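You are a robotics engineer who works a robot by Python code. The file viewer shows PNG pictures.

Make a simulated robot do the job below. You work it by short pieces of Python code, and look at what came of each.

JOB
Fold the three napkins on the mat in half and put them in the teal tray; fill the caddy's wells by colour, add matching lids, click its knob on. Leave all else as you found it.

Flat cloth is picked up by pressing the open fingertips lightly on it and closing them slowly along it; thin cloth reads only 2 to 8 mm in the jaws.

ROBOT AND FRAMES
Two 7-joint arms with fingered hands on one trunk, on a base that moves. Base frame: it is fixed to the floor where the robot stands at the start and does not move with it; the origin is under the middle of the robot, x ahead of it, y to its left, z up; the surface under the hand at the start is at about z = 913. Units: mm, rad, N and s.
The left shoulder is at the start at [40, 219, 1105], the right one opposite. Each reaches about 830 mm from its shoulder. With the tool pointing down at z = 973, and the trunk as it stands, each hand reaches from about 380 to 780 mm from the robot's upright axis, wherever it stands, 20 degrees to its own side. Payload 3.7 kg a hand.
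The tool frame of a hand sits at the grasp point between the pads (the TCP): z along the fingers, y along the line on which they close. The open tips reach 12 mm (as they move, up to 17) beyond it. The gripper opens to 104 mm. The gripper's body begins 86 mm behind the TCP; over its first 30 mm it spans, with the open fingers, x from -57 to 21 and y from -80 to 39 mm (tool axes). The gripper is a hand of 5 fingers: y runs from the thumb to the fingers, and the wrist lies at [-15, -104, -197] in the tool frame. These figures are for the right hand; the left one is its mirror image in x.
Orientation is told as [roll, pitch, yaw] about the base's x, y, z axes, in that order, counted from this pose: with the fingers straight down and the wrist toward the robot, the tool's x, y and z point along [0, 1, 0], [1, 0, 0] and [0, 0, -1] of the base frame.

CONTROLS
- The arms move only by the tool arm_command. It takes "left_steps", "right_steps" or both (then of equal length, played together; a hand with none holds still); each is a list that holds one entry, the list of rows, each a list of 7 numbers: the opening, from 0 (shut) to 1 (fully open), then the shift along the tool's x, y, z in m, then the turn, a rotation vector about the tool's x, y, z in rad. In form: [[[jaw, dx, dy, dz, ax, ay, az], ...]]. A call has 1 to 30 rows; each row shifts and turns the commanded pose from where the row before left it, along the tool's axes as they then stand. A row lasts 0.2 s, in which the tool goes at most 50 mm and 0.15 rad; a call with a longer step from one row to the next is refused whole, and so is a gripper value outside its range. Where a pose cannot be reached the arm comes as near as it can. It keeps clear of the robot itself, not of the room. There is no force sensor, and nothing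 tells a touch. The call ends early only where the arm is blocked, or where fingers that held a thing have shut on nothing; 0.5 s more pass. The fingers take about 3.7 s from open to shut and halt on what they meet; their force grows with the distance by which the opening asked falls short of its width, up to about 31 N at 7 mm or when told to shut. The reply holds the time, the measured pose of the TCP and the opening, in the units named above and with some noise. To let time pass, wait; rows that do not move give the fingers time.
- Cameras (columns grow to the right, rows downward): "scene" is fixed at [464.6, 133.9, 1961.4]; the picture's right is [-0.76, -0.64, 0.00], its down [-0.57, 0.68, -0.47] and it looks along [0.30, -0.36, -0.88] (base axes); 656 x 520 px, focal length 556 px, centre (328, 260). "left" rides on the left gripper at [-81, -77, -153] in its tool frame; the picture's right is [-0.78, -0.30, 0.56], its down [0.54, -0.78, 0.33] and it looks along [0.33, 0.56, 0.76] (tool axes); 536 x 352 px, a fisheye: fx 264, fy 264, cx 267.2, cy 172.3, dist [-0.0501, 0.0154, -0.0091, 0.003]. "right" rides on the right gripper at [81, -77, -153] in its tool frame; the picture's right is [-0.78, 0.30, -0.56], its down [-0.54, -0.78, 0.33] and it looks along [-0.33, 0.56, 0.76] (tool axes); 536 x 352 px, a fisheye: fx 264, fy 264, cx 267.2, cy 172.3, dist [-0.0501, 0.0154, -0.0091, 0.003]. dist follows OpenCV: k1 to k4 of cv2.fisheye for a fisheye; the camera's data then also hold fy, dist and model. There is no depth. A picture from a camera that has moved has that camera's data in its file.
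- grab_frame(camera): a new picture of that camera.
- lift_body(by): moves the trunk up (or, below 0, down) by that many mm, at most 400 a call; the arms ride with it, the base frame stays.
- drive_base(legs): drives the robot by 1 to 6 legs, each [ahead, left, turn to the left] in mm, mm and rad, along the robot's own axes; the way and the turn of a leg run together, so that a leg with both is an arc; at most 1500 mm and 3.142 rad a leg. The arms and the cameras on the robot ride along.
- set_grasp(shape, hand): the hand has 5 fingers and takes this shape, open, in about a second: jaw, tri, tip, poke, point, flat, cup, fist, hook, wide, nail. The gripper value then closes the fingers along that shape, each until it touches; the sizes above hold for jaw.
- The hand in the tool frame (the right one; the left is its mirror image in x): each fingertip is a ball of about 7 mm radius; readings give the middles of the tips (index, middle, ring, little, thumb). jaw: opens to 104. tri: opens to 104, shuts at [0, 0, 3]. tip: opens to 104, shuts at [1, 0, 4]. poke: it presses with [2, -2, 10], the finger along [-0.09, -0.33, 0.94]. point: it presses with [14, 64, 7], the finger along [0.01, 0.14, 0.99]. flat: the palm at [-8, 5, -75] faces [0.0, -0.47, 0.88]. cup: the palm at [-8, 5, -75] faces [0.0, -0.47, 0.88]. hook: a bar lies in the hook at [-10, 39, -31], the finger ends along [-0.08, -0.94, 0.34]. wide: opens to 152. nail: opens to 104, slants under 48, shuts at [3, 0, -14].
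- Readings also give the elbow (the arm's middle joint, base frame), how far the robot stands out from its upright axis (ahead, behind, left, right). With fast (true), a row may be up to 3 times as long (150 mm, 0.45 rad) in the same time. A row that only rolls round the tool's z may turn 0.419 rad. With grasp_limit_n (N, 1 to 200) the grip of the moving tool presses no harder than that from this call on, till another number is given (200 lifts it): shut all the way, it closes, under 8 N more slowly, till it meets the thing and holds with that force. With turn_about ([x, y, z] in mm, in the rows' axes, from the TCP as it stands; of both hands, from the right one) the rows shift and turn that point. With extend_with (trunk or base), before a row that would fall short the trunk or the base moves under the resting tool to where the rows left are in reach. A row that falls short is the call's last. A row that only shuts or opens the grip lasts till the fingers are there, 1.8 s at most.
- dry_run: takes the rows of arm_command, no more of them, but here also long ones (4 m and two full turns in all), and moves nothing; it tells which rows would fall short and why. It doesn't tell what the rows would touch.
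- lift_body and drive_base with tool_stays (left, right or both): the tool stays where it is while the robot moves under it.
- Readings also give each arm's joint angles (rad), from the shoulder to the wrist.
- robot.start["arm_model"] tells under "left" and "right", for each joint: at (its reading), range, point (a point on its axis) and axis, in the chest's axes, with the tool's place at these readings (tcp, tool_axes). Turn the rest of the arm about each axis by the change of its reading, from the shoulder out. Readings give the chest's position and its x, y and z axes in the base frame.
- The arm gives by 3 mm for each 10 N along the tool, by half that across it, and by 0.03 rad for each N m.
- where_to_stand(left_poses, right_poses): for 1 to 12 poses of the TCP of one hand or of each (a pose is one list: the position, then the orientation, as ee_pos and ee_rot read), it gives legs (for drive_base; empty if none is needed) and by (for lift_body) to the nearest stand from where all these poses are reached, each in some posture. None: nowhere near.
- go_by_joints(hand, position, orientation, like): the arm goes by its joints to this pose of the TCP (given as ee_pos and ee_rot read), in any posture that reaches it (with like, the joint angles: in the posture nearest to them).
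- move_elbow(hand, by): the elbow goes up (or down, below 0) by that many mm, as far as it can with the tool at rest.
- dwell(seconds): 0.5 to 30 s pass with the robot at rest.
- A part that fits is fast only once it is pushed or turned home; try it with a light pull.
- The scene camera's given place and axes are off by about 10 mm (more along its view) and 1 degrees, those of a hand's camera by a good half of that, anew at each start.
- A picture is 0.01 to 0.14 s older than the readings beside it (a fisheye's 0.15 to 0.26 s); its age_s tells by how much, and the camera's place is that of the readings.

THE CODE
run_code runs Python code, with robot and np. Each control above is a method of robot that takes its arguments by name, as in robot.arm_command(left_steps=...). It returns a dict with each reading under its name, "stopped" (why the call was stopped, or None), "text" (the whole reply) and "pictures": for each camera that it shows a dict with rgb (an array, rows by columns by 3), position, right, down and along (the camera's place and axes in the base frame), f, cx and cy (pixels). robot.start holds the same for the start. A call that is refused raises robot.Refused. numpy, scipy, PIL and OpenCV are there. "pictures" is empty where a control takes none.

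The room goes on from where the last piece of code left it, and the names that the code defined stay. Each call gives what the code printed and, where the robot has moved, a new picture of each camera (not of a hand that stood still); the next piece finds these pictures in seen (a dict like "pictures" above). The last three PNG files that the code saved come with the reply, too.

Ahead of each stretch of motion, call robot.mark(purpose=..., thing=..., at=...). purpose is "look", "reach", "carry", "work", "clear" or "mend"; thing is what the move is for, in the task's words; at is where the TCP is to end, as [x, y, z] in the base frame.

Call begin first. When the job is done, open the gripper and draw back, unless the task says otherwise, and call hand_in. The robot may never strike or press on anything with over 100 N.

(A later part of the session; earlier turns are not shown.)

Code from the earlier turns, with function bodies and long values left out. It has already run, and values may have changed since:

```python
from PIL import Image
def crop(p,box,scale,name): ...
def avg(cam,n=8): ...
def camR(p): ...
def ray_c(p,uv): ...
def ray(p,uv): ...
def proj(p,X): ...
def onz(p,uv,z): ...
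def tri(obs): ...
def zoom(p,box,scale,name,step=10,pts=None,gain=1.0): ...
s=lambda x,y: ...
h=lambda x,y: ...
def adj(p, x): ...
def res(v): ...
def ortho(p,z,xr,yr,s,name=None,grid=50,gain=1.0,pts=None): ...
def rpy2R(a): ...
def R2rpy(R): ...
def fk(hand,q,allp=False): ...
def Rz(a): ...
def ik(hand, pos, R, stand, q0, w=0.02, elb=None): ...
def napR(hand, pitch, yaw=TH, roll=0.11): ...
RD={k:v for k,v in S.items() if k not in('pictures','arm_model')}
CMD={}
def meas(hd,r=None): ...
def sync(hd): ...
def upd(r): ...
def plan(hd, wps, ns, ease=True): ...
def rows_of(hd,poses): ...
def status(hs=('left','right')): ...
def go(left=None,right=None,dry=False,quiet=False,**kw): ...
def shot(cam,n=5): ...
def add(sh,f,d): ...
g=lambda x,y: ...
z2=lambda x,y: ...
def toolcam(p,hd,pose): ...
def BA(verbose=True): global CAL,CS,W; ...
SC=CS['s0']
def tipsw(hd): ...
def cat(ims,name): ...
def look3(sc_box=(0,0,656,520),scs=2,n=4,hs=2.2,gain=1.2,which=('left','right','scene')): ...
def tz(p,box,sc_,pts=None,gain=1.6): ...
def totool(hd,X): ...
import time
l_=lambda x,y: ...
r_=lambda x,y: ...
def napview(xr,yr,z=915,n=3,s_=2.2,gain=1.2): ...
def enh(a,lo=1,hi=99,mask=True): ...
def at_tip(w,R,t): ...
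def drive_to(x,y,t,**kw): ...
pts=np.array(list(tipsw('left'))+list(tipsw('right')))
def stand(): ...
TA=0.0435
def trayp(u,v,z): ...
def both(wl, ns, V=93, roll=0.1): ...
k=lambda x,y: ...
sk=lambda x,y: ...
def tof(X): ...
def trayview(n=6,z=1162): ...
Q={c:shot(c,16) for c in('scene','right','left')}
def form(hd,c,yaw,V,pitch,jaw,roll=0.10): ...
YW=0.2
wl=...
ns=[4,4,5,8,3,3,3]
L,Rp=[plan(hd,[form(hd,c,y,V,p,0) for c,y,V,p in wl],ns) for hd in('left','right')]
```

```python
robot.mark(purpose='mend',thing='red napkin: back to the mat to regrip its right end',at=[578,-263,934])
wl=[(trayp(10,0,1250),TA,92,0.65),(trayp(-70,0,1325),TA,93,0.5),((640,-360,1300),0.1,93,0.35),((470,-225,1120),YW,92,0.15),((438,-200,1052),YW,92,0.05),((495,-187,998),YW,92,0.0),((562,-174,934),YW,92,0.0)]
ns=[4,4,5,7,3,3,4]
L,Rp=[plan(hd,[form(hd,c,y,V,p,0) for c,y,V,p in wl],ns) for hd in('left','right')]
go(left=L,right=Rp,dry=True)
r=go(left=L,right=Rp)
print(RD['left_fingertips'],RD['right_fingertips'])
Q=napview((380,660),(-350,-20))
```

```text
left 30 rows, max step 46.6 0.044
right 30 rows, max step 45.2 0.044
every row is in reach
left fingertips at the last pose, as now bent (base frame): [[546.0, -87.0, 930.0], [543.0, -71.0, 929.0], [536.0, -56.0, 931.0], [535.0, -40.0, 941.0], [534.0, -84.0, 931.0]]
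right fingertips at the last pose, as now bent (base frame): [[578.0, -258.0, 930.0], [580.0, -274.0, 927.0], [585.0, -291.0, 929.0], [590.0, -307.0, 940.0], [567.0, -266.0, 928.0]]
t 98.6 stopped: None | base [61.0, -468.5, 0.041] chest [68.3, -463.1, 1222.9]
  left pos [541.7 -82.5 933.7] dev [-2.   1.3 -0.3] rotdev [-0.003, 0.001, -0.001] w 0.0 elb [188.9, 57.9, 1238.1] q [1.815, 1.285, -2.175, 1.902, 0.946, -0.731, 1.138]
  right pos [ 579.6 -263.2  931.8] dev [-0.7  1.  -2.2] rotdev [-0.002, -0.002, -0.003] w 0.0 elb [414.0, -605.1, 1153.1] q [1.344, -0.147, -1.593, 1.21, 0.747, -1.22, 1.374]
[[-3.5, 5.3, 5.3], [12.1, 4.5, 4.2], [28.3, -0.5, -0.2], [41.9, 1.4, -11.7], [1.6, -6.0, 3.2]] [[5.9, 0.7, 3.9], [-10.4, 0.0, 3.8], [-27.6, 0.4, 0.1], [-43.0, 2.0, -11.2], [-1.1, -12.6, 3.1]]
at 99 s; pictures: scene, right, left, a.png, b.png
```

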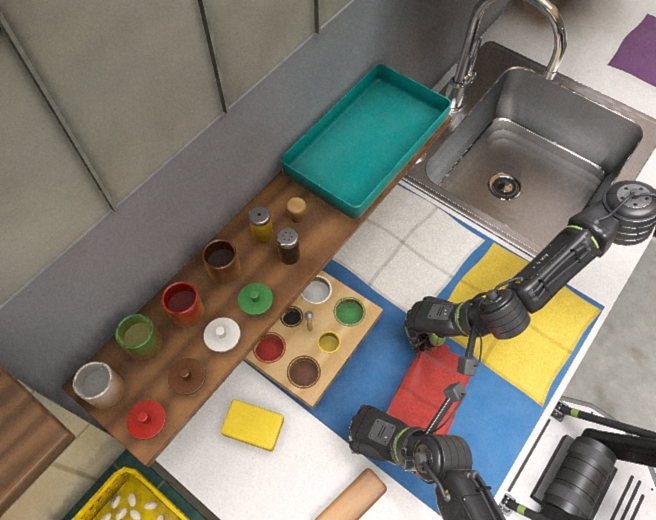

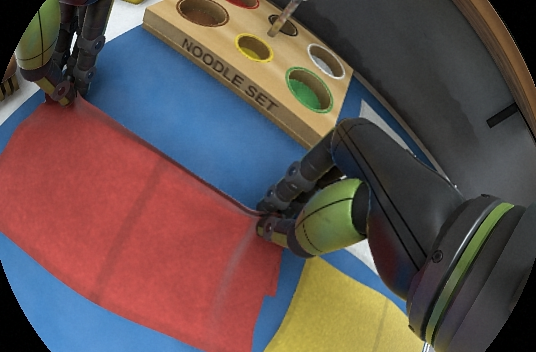

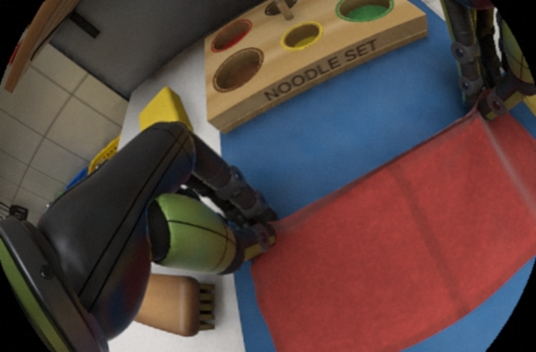

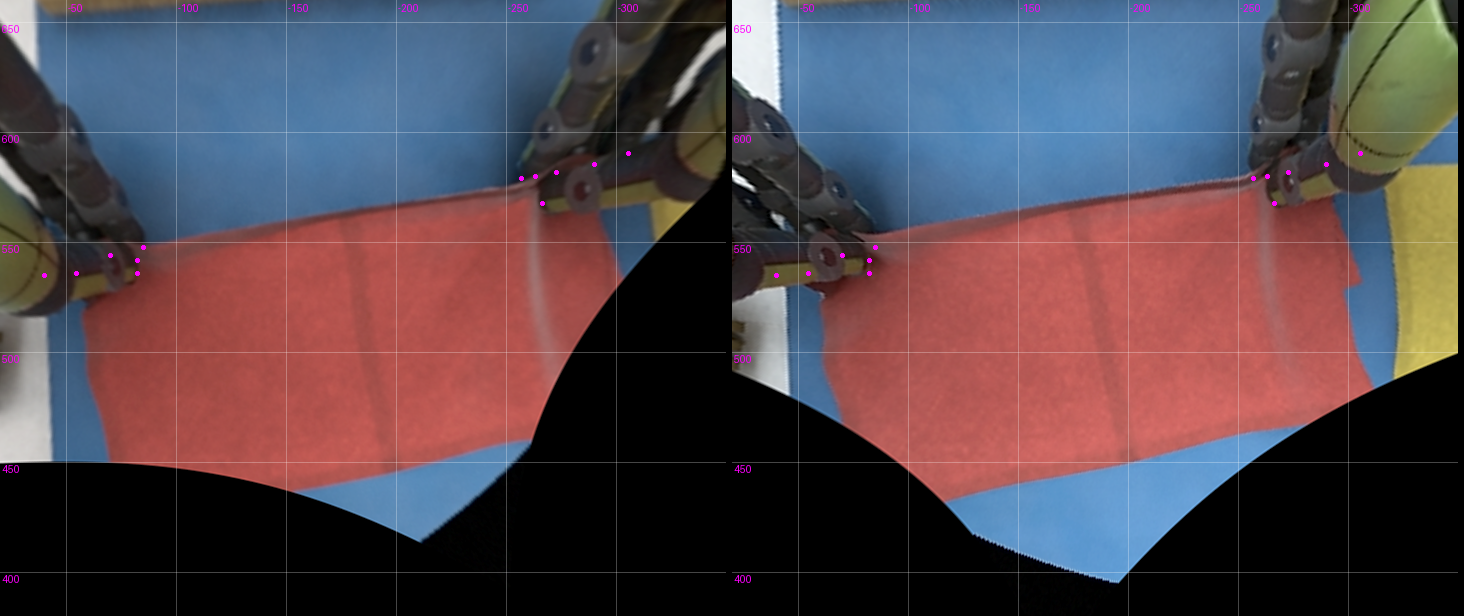

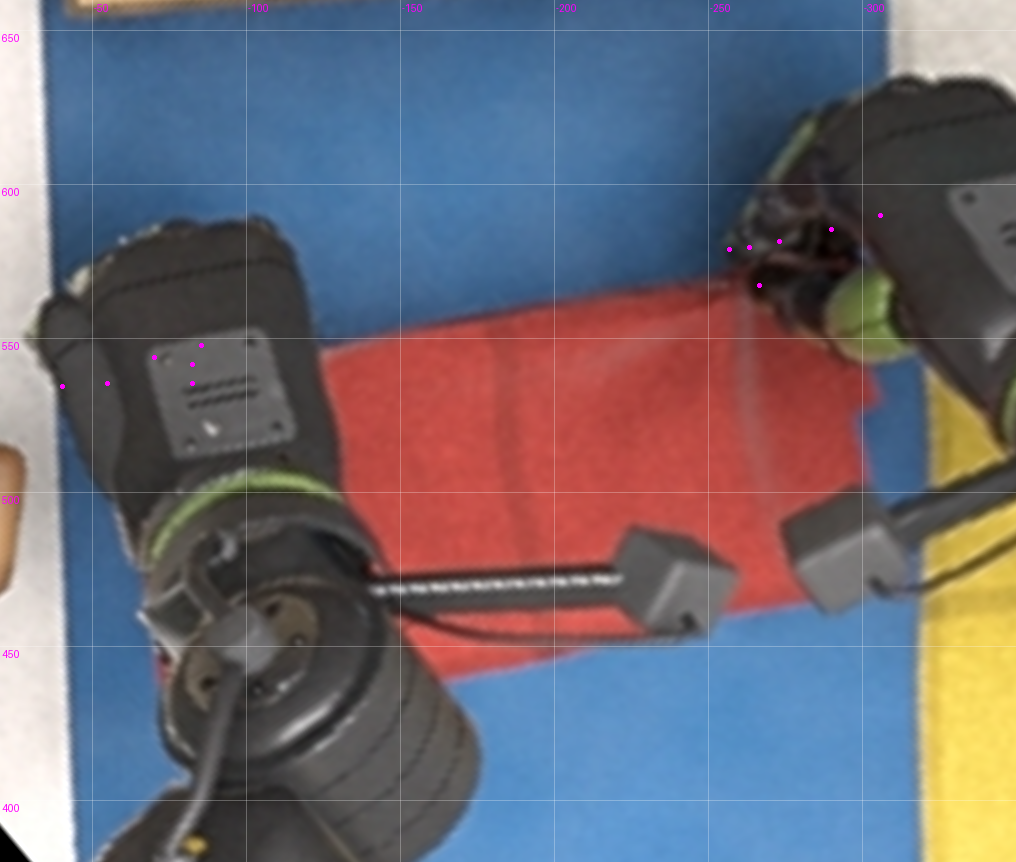

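```python
robot.mark(purpose='mend',thing='red napkin: regrip its right end',at=[585,-262,925])
fw=Rz(YW)@np.array([1,0,0.]); lf_=Rz(YW)@np.array([0,1,0.]); up=np.array([0,0,1.])
p0=CMD['right'][0].copy()
Rb=napR('right',-0.22,YW,0.10)
Rp=plan('right',[(p0+2*fw-2*up,Rb,0.0),(p0+14*fw+2*up,Rb,0.40),(p0+14*fw+3*up,Rb,0.40)],[3,8,1])
go(right=Rp,dry=True)
r=go(right=Rp)
if r['stopped']: sync('right'); sync('left')
print(tipsw('right'))
Q=napview((460,660),(-350,-140),s_=3.4)
cat([tz(Q['left'],(400,40,536,180),5,gain=1.4),tz(Q['right'],(190,150,340,310),4.5,gain=1.4)],'c.png')
Image.open('a.png').save('d.png');Image.open('b.png').save('e.png');Image.open('c.png').save('f.png')
```

```text
right 12 rows, max step 2.1 0.106
every row is in reach
right fingertips at the last pose, as now bent (base frame): [[592.0, -255.0, 931.0], [594.0, -271.0, 930.0], [598.0, -289.0, 932.0], [605.0, -304.0, 942.0], [581.0, -264.0, 935.0]]
t 101.5 stopped: None | base [61.0, -468.5, 0.041] chest [68.4, -462.8, 1222.9]
  right pos [ 592.7 -260.6  935. ] dev [-1.3  0.8 -2. ] rotdev [-0.003, -0.003, -0.005] w 39.7 elb [403.8, -570.0, 1162.1] q [1.358, -0.265, -1.48, 0.866, 0.997, -1.243, 1.068]
[[ 617.5 -249.6  925.3]
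 [ 620.2 -266.3  923.4]
 [ 624.  -282.6  926.6]
 [ 631.8 -298.5  936.2]
 [ 564.5 -265.7  938.3]]
at 102 s; pictures: scene, right, d.png, e.png, f.png
```

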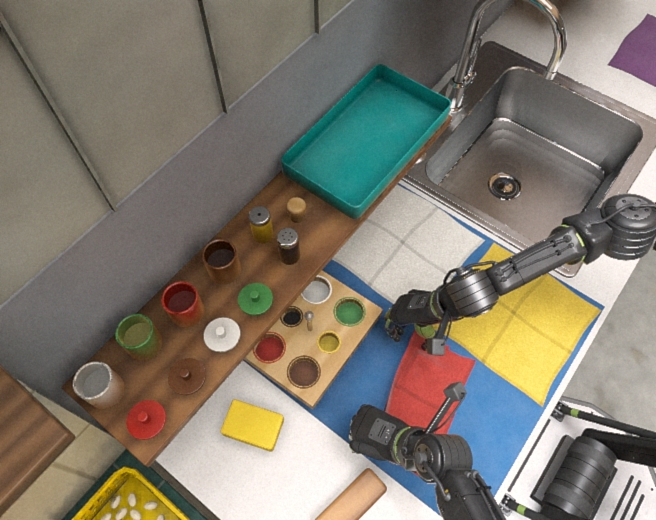

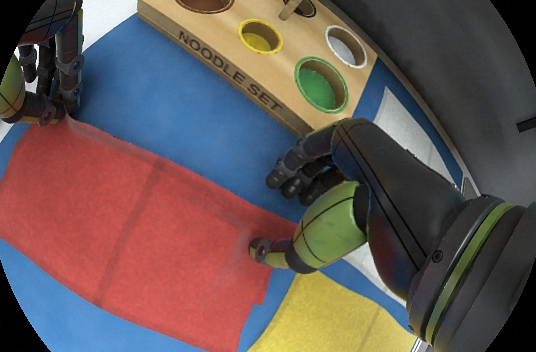

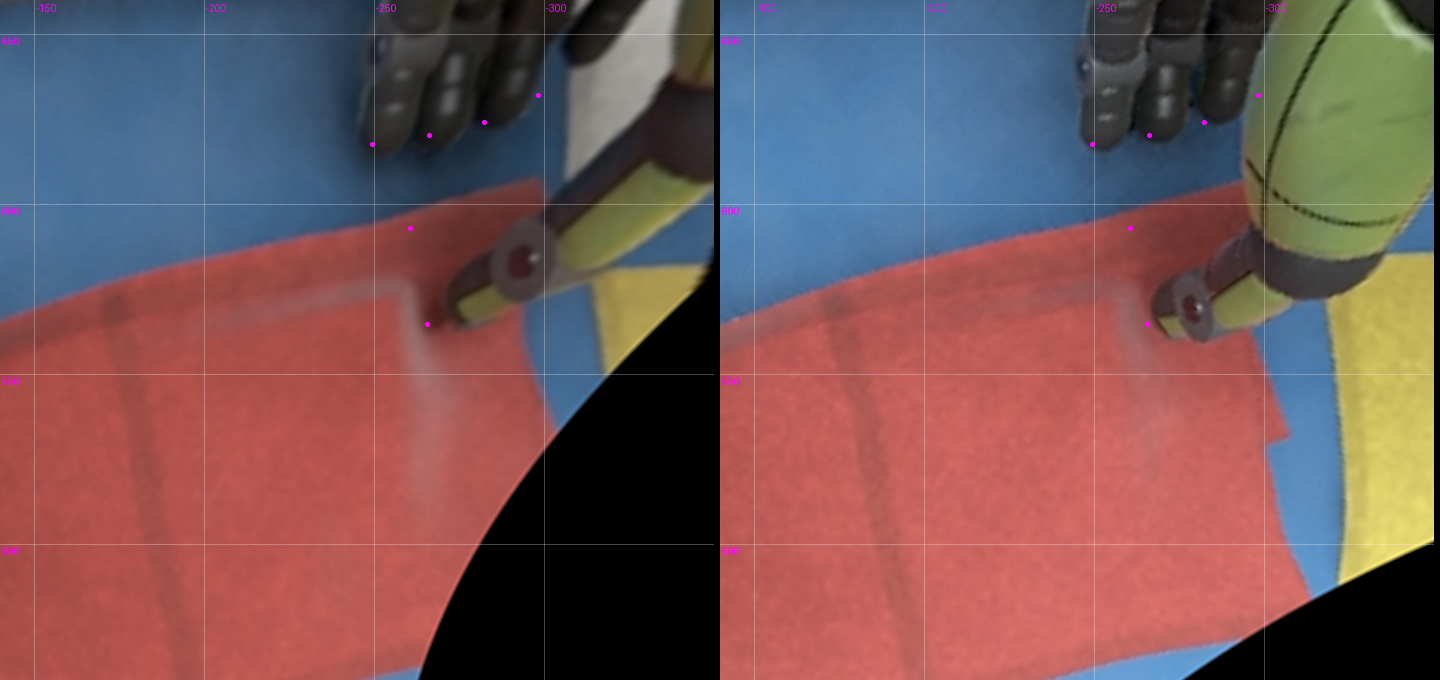

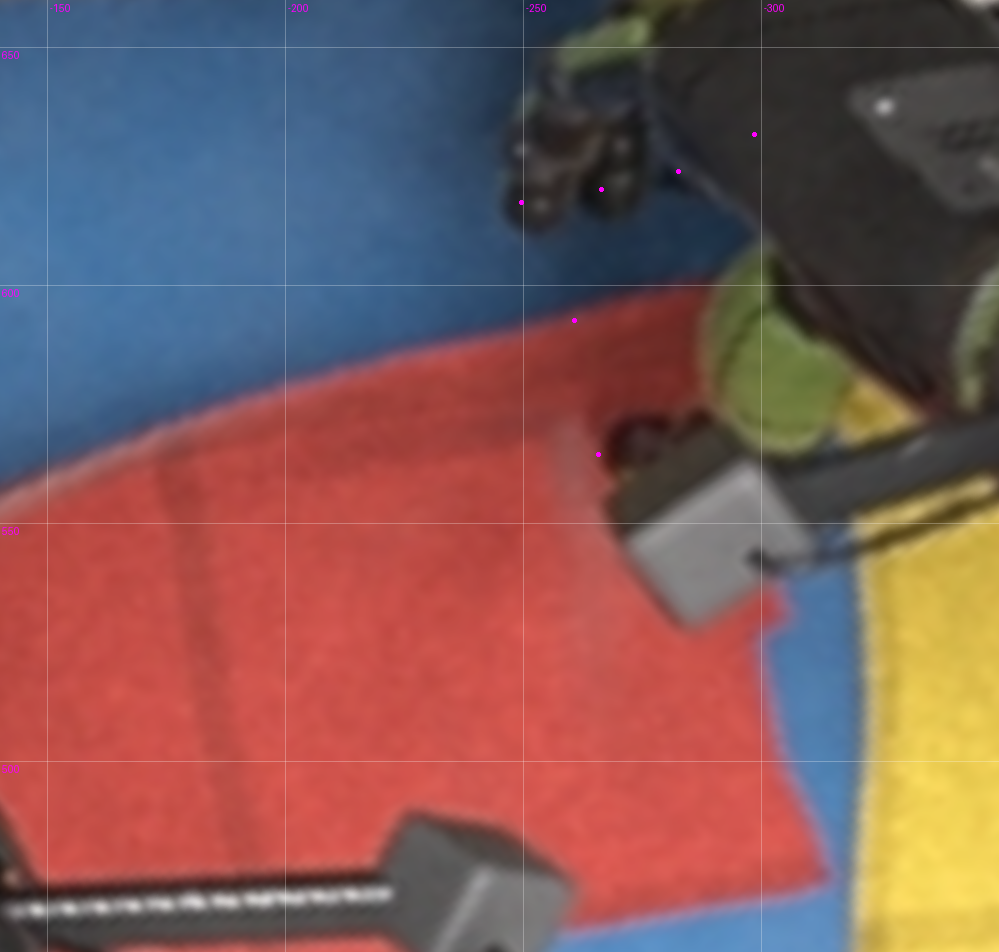

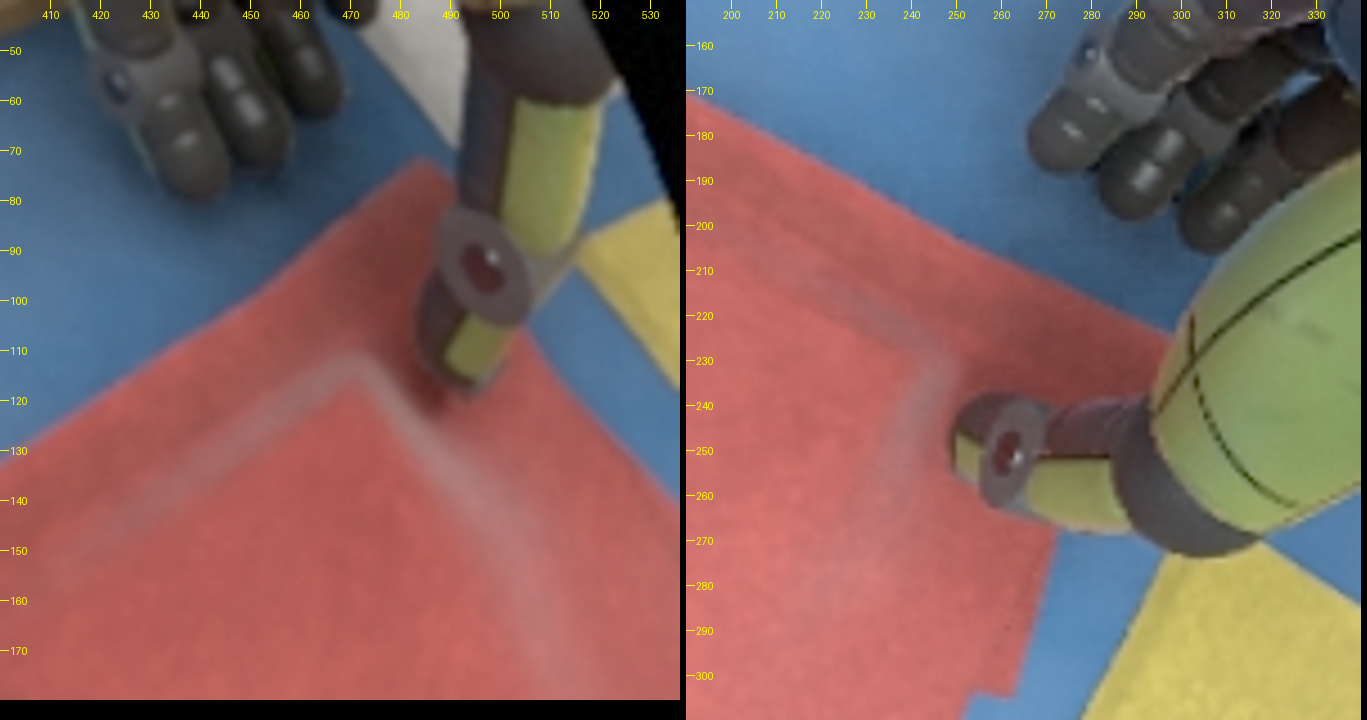

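```python
RRp=napR('right',0.24,YW,0.10); J=0.37; th=np.array([0,-26.7,3.])
t0=np.array([566,-268,920.6])
Rp=plan('right',[(at_tip(t0+[0,0,14],RRp,th),RRp,J),(at_tip(t0,RRp,th),RRp,J),(at_tip(t0-62*fw,RRp,th),RRp,J)],[4,3,10])
go(right=Rp,dry=True)
r=go(right=Rp)
if r['stopped']: sync('right'); sync('left')
print(tipsw('right'))
Q={c:shot(c,10) for c in('left','right')}
pts=list(tipsw('left'))+list(tipsw('right'))+[meas('left')[0],meas('right')[0]]
for c,nm in(('left','a.png'),('right','b.png')):
    q=dict(Q[c]); q['rgb']=enh(Q[c]['rgb'],3,99); ortho(q,917,(440,610),(-330,-130),5.5,nm,pts=pts,grid=20)
```

```text
right 17 rows, max step 9.2 0.158
every row is in reach
right fingertips at the last pose, as now bent (base frame): [[555.0, -264.0, 931.0], [559.0, -280.0, 929.0], [562.0, -297.0, 932.0], [564.0, -313.0, 942.0], [502.0, -281.0, 918.0]]
right 17 rows, max step 9.2 0.158
Traceback (most recent call last):
  File "code54", line 6, in <module>
    r=go(right=Rp)
  File "code9", line 52, in go
    r=upd(robot.arm_command(**a,**kw))
          ~~~~~~~~~~~~~~~~~^^^^^^^^^^
Refused: row 2 steps farther than a row can; nothing moved
at 102 s; pictures: scene
```

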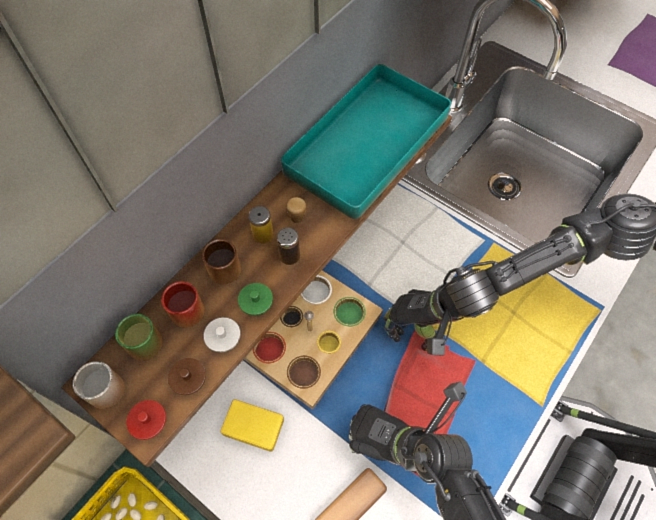

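```python
Rp=plan('right',[(at_tip(t0+[0,0,14],RRp,th),RRp,J),(at_tip(t0,RRp,th),RRp,J),(at_tip(t0-60*fw+12*lf_,RRp,th),RRp,J)],[5,3,10])
r=go(right=Rp)
if r['stopped']: sync('right'); sync('left')
print(tipsw('right'))
Q={c:shot(c,10) for c in('left','right')}
pts=list(tipsw('left'))+list(tipsw('right'))+[meas('left')[0],meas('right')[0]]
for c,nm in(('left','a.png'),('right','b.png')):
    q=dict(Q[c]); q['rgb']=enh(Q[c]['rgb'],3,99); ortho(q,917,(440,610),(-330,-130),5.5,nm,pts=pts,grid=20)
```

```text
t 105.6 stopped: None | base [61.0, -468.5, 0.041] chest [68.1, -463.4, 1224.3]
  right pos [ 531.1 -263.1  930.4] dev [1.5 0.3 0.6] rotdev [0.003, -0.0, -0.0] w 38.6 elb [403.9, -622.1, 1110.1] q [1.199, -0.094, -1.618, 1.534, 0.312, -1.405, 1.597]
[[ 555.7 -251.6  934. ]
 [ 560.4 -268.3  931.6]
 [ 562.9 -285.5  933.2]
 [ 565.8 -301.9  945. ]
 [ 507.1 -267.8  921.5]]
at 106 s; pictures: scene, right, a.png, b.png
```

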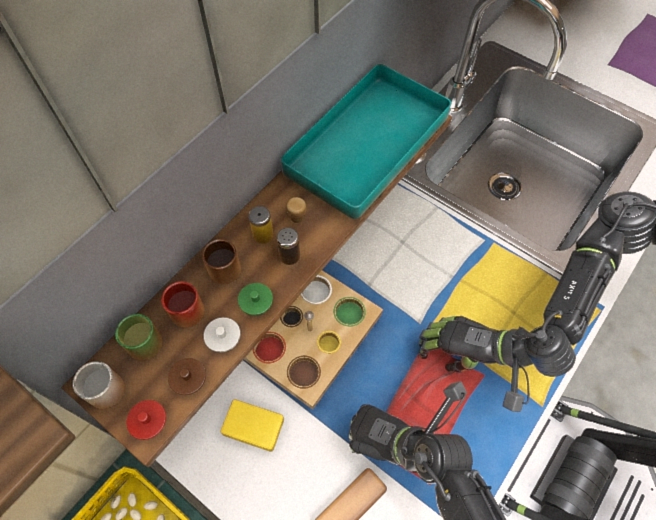

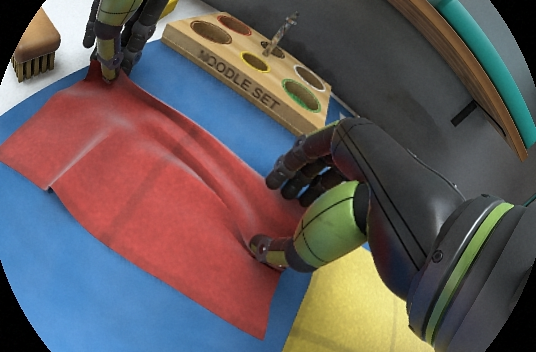

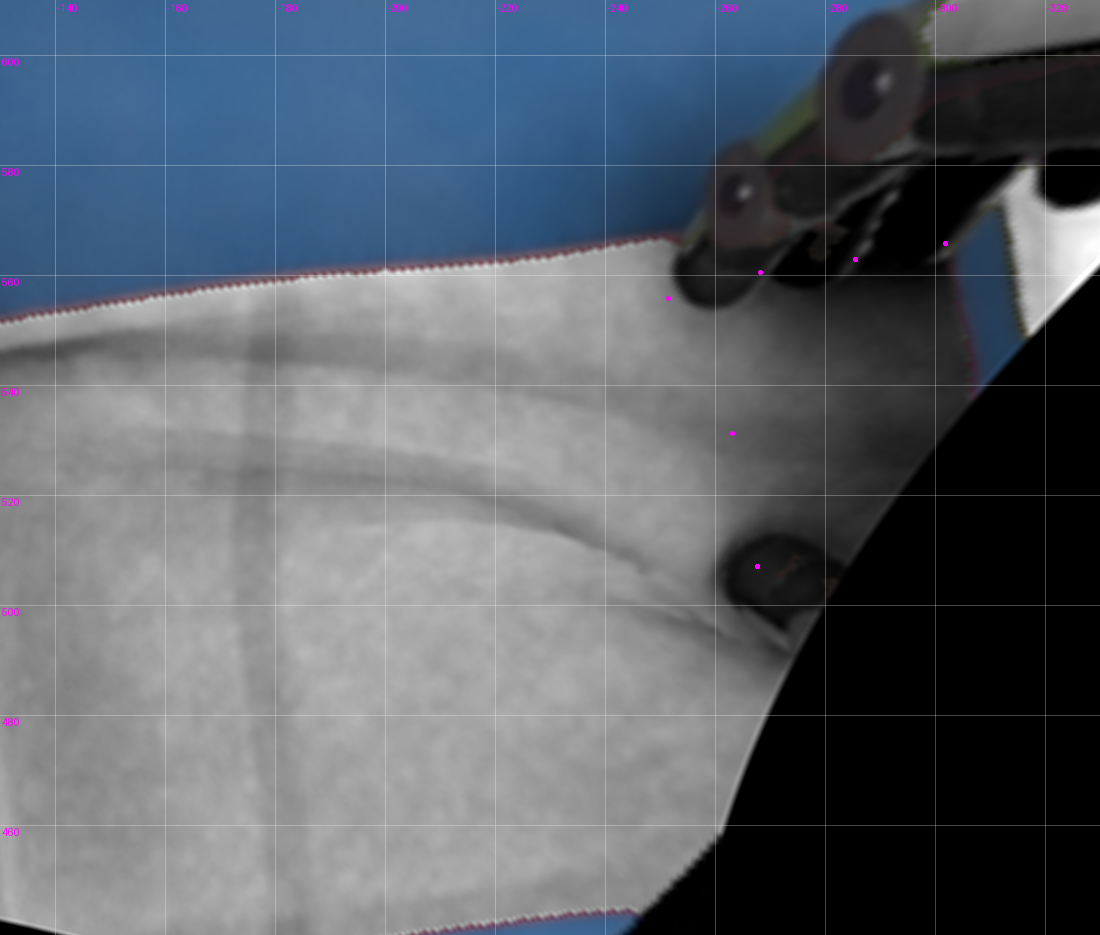

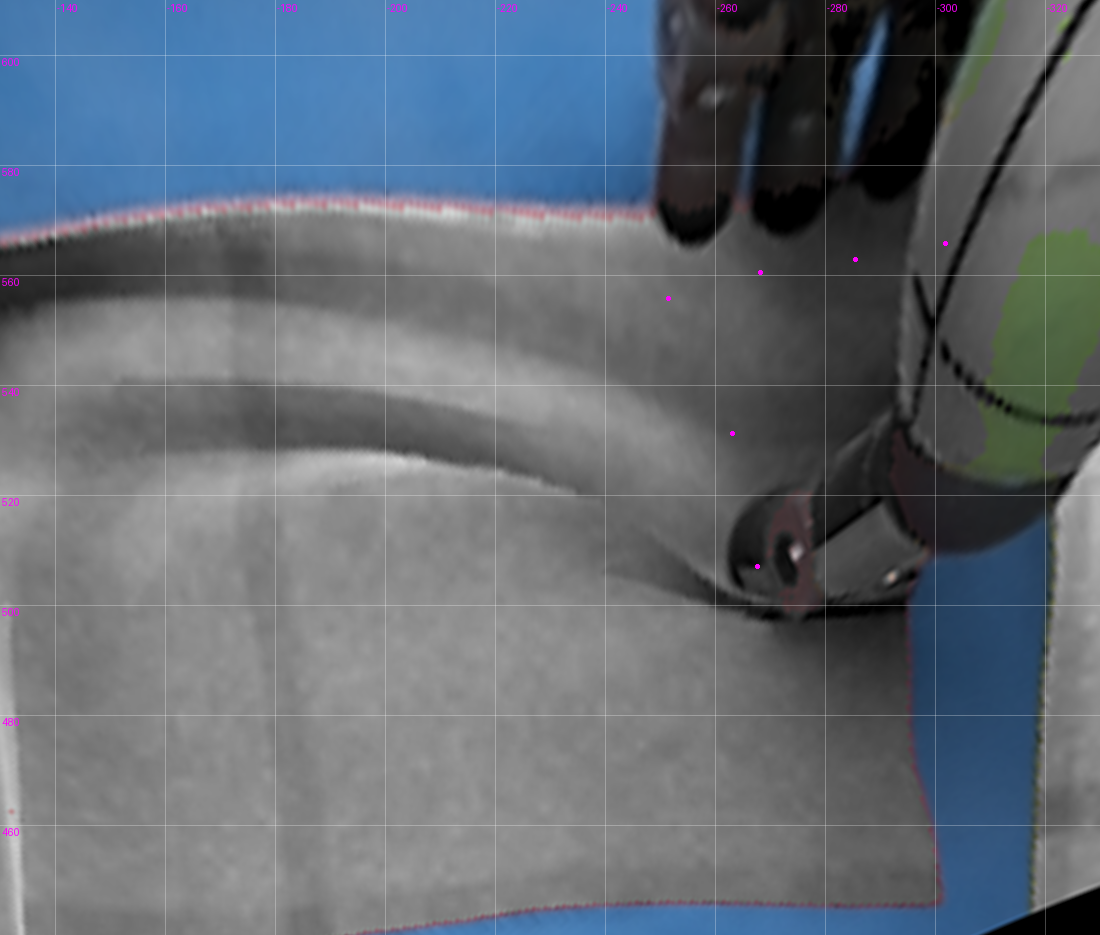

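```python
robot.mark(purpose='work',thing='red napkin: pinch the crease',at=[533,-263,925])
RR=napR('right',0.07,YW,0.10)
a=at_tip([506.5,-268,920.0],RR,th); print(a)
Rp=plan('right',[(a,RR,J)],[3]); Rp+=[Rp[-1],(a,RR,0.0),(a,RR,0.0)]
r=go(right=Rp,grasp_limit_n=14)
if r['stopped']: sync('right'); sync('left')
print(RD['right_fingertips'],tipsw('right'))
Q={c:shot(c,8) for c in('left','right','scene')}
ia=[tz(Q['left'],(400,60,536,200),5,gain=1.4),tz(Q['right'],(190,160,340,320),4.5,gain=1.4)]
pts=list(tipsw('left'))+list(tipsw('right'))
cat(ia,'a.png')
cat([ortho(Q[c],917,(410,610),(-330,-30),2.3,'im',pts=pts,grid=20,gain=1.2) for c in('scene','right')],'c.png')
```

```text
[ 532.5 -263.   924.8]
t 107.7 stopped: None | base [61.0, -468.5, 0.041] chest [67.9, -463.2, 1224.2]
  right pos [ 531.8 -262.6  923.4] dev [-0.7  0.4 -1.4] rotdev [0.005, -0.002, -0.005] w 19.8 elb [404.1, -615.9, 1113.1] q [1.203, -0.113, -1.539, 1.435, 0.497, -1.381, 1.478]
[[6.1, 10.5, 2.2], [-12.0, 13.2, 2.0], [-27.4, 14.7, 0.5], [-43.3, 15.8, -11.8], [0.4, -3.7, -2.3]] [[ 541.  -254.4  922.6]
 [ 547.2 -271.5  921.1]
 [ 551.7 -286.4  921.1]
 [ 555.3 -303.1  931.7]
 [ 528.  -263.2  925.5]]
at 108 s; pictures: scene, right, t.png, a.png, c.png
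```

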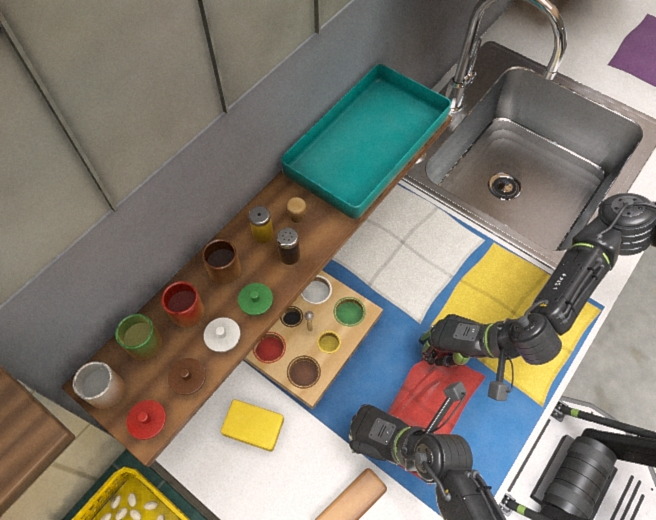

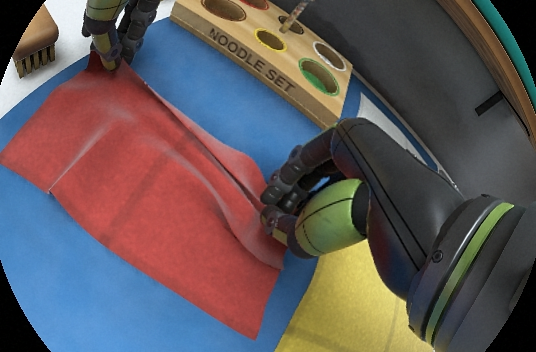

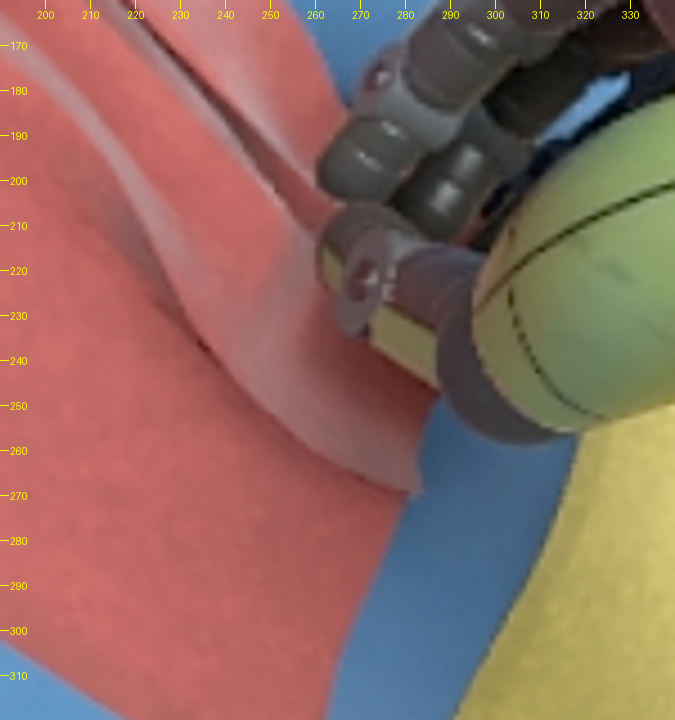

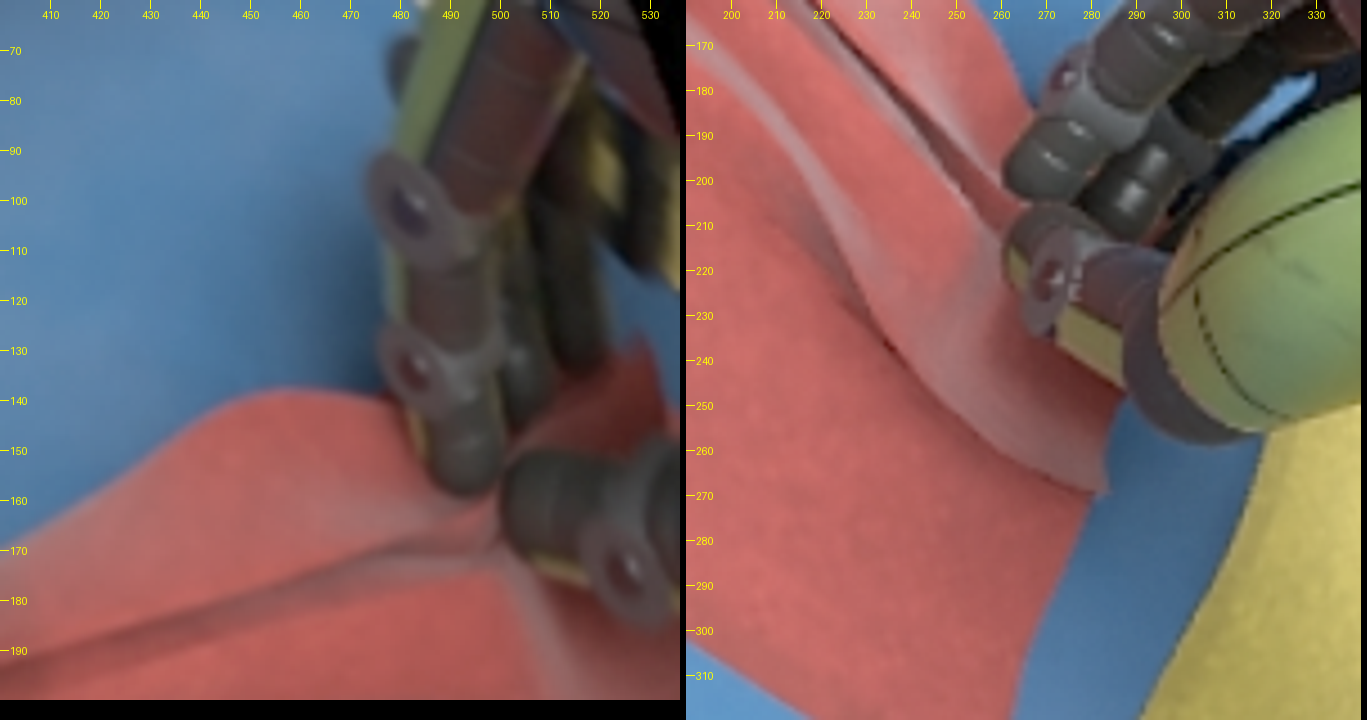

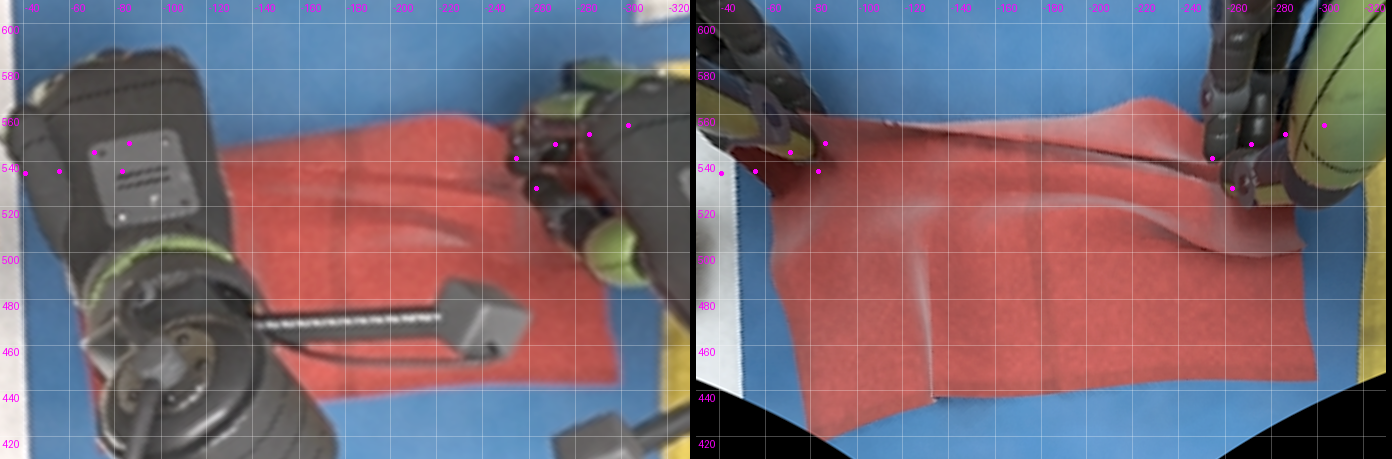

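```python
Rp=plan('right',[(a+[0,0,18],RR,0.0)],[3])
r=go(right=Rp)
if r['stopped']: sync('right'); sync('left')
print(RD['right_fingertips'],tipsw('right'))
Q={c:shot(c,8) for c in('left','right','scene')}
ia=[tz(Q['left'],(400,60,536,200),5,gain=1.4),tz(Q['right'],(190,160,340,320),4.5,gain=1.4)]
pts=list(tipsw('left'))+list(tipsw('right'))
cat(ia,'a.png')
q=dict(Q['right']); q['rgb']=enh(q['rgb'],3,99); ortho(q,917,(440,610),(-330,-130),5.5,'c.png',pts=pts,grid=20);
```

```text
t 109.4 stopped: None | base [61.0, -468.5, 0.041] chest [68.0, -463.1, 1224.2]
  right pos [ 531.4 -262.5  941. ] dev [-1.1  0.5 -1.8] rotdev [0.005, 0.0, -0.004] w 7.4 elb [407.0, -616.1, 1119.9] q [1.225, -0.112, -1.511, 1.457, 0.52, -1.414, 1.466]
[[5.8, 9.5, 3.1], [-11.1, 6.9, 1.6], [-27.2, 5.0, -0.1], [-42.9, 7.5, -12.2], [0.9, -2.8, -0.1]] [[ 539.7 -254.6  939.2]
 [ 540.5 -271.8  938.7]
 [ 541.8 -288.   938.6]
 [ 546.8 -304.2  949.1]
 [ 528.5 -262.2  941. ]]
at 109 s; pictures: scene, right, t.png, a.png, c.png
```

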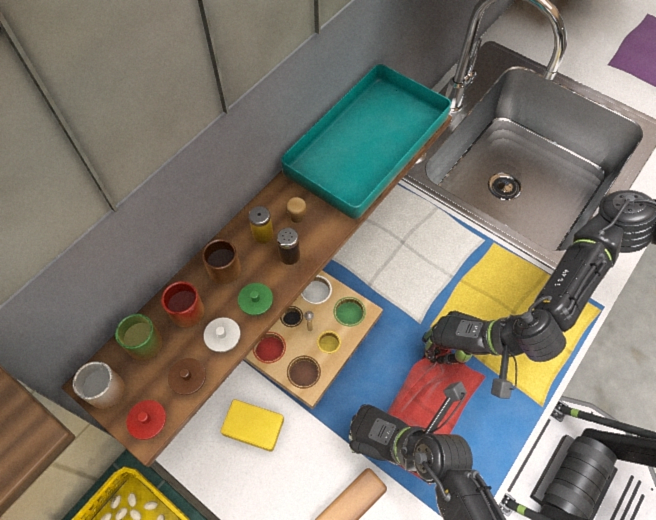

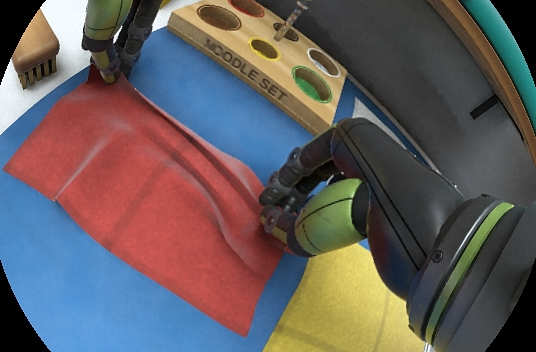

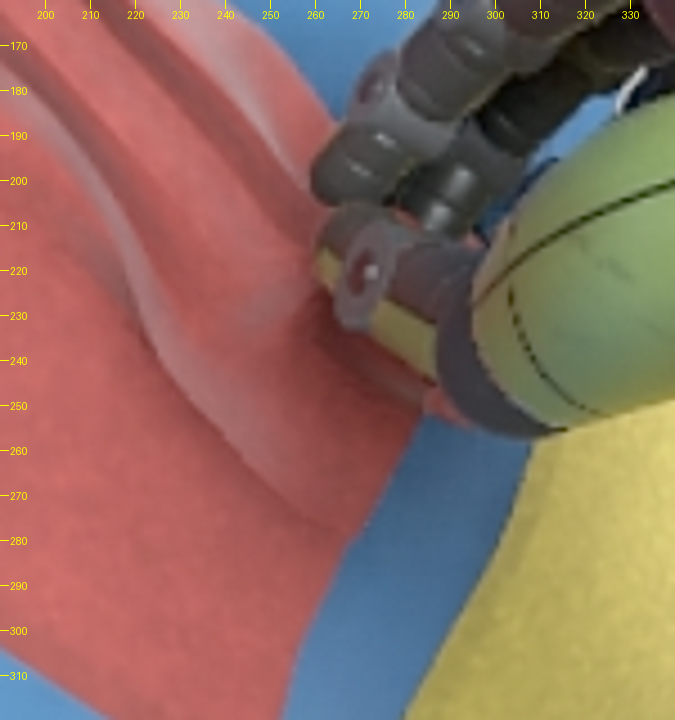

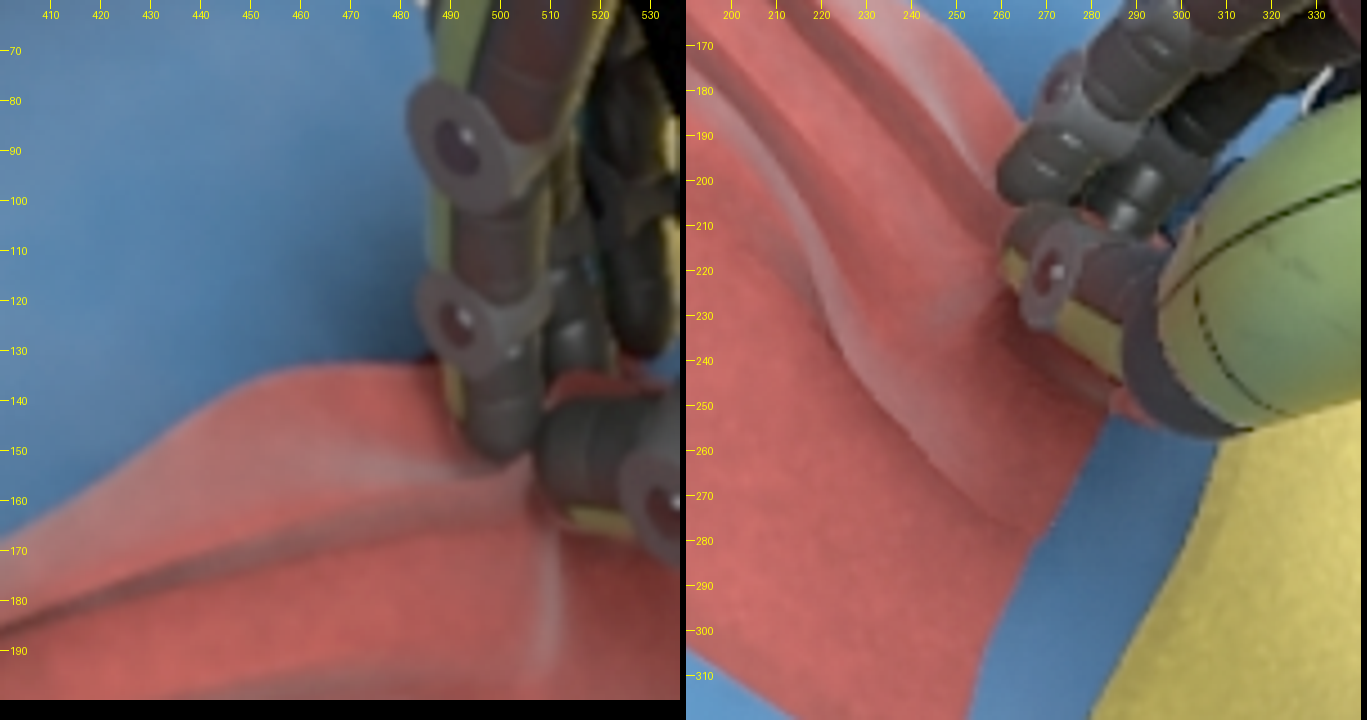

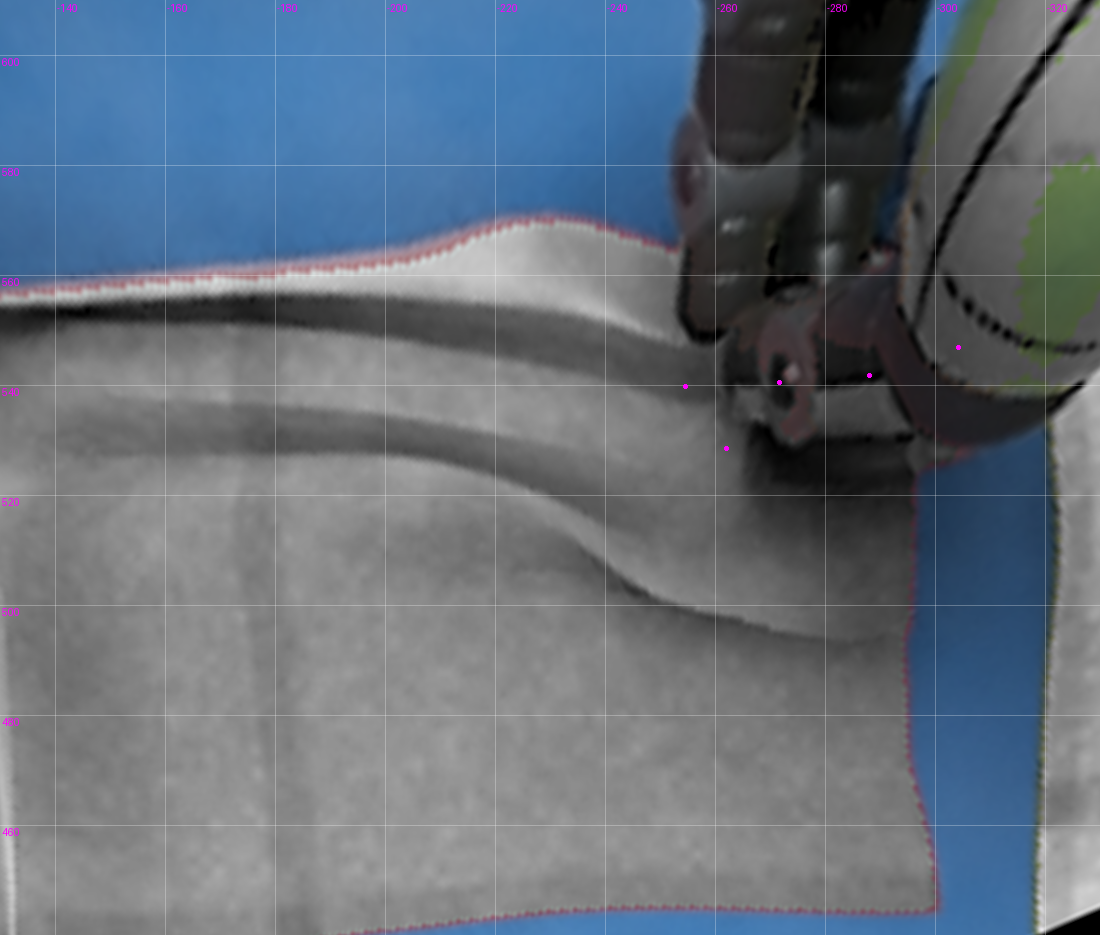

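```python
robot.mark(purpose='carry',thing='red napkin to the teal tray',at=trayp(52,-90,1188).tolist())
wl=[((545,-185,1010),0.06,91,0.1),((575,-250,1130),0.05,92,0.25)]
L,Rp=[plan(hd,[form(hd,c,y,V,p,0) for c,y,V,p in wl],[6,6]) for hd in('left','right')]
r=go(left=L,right=Rp)
print(RD['left_fingertips'],RD['right_fingertips'])
time.sleep(0.8)
P8={c:shot(c,2) for c in('left','right','scene')}
zoom(P8['left'],(220,50,536,352),4,'a.png',gain=1.4,step=20)
zoom(P8['right'],(20,50,336,352),4,'b.png',gain=1.4,step=20)
u_,v_=proj(SC,[575,-250,1080]); zoom(P8['scene'],(int(u_-90),int(v_-90),int(u_+90),int(v_+90)),6,'c.png',step=20)
```

```text
t 112.2 stopped: None | base [61.0, -468.5, 0.041] chest [68.2, -464.1, 1223.2]
  left pos [ 568.  -158.1 1130.8] dev [-2.4  0.   0.8] rotdev [-0.007, 0.006, 0.002] w 0.0 elb [189.2, 54.1, 1276.0] q [2.094, 1.253, -1.923, 2.073, 1.122, -0.974, 1.026]
  right pos [ 577.4 -340.9 1129. ] dev [-2.2  1.  -1. ] rotdev [0.001, -0.001, -0.003] w 3.5 elb [430.1, -676.0, 1257.9] q [1.672, 0.08, -1.454, 1.677, 0.784, -1.583, 1.564]
[[-3.5, 5.3, 5.3], [12.1, 4.5, 4.2], [28.3, -0.5, -0.2], [41.9, 1.4, -11.7], [1.4, -6.6, 3.1]] [[6.4, 8.3, 4.1], [-11.3, 6.2, 2.6], [-27.9, 3.1, -0.1], [-42.9, 5.1, -12.0], [0.9, -2.8, -0.1]]
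at 113 s; pictures: scene, right, left, a.png, b.png, c.png
```

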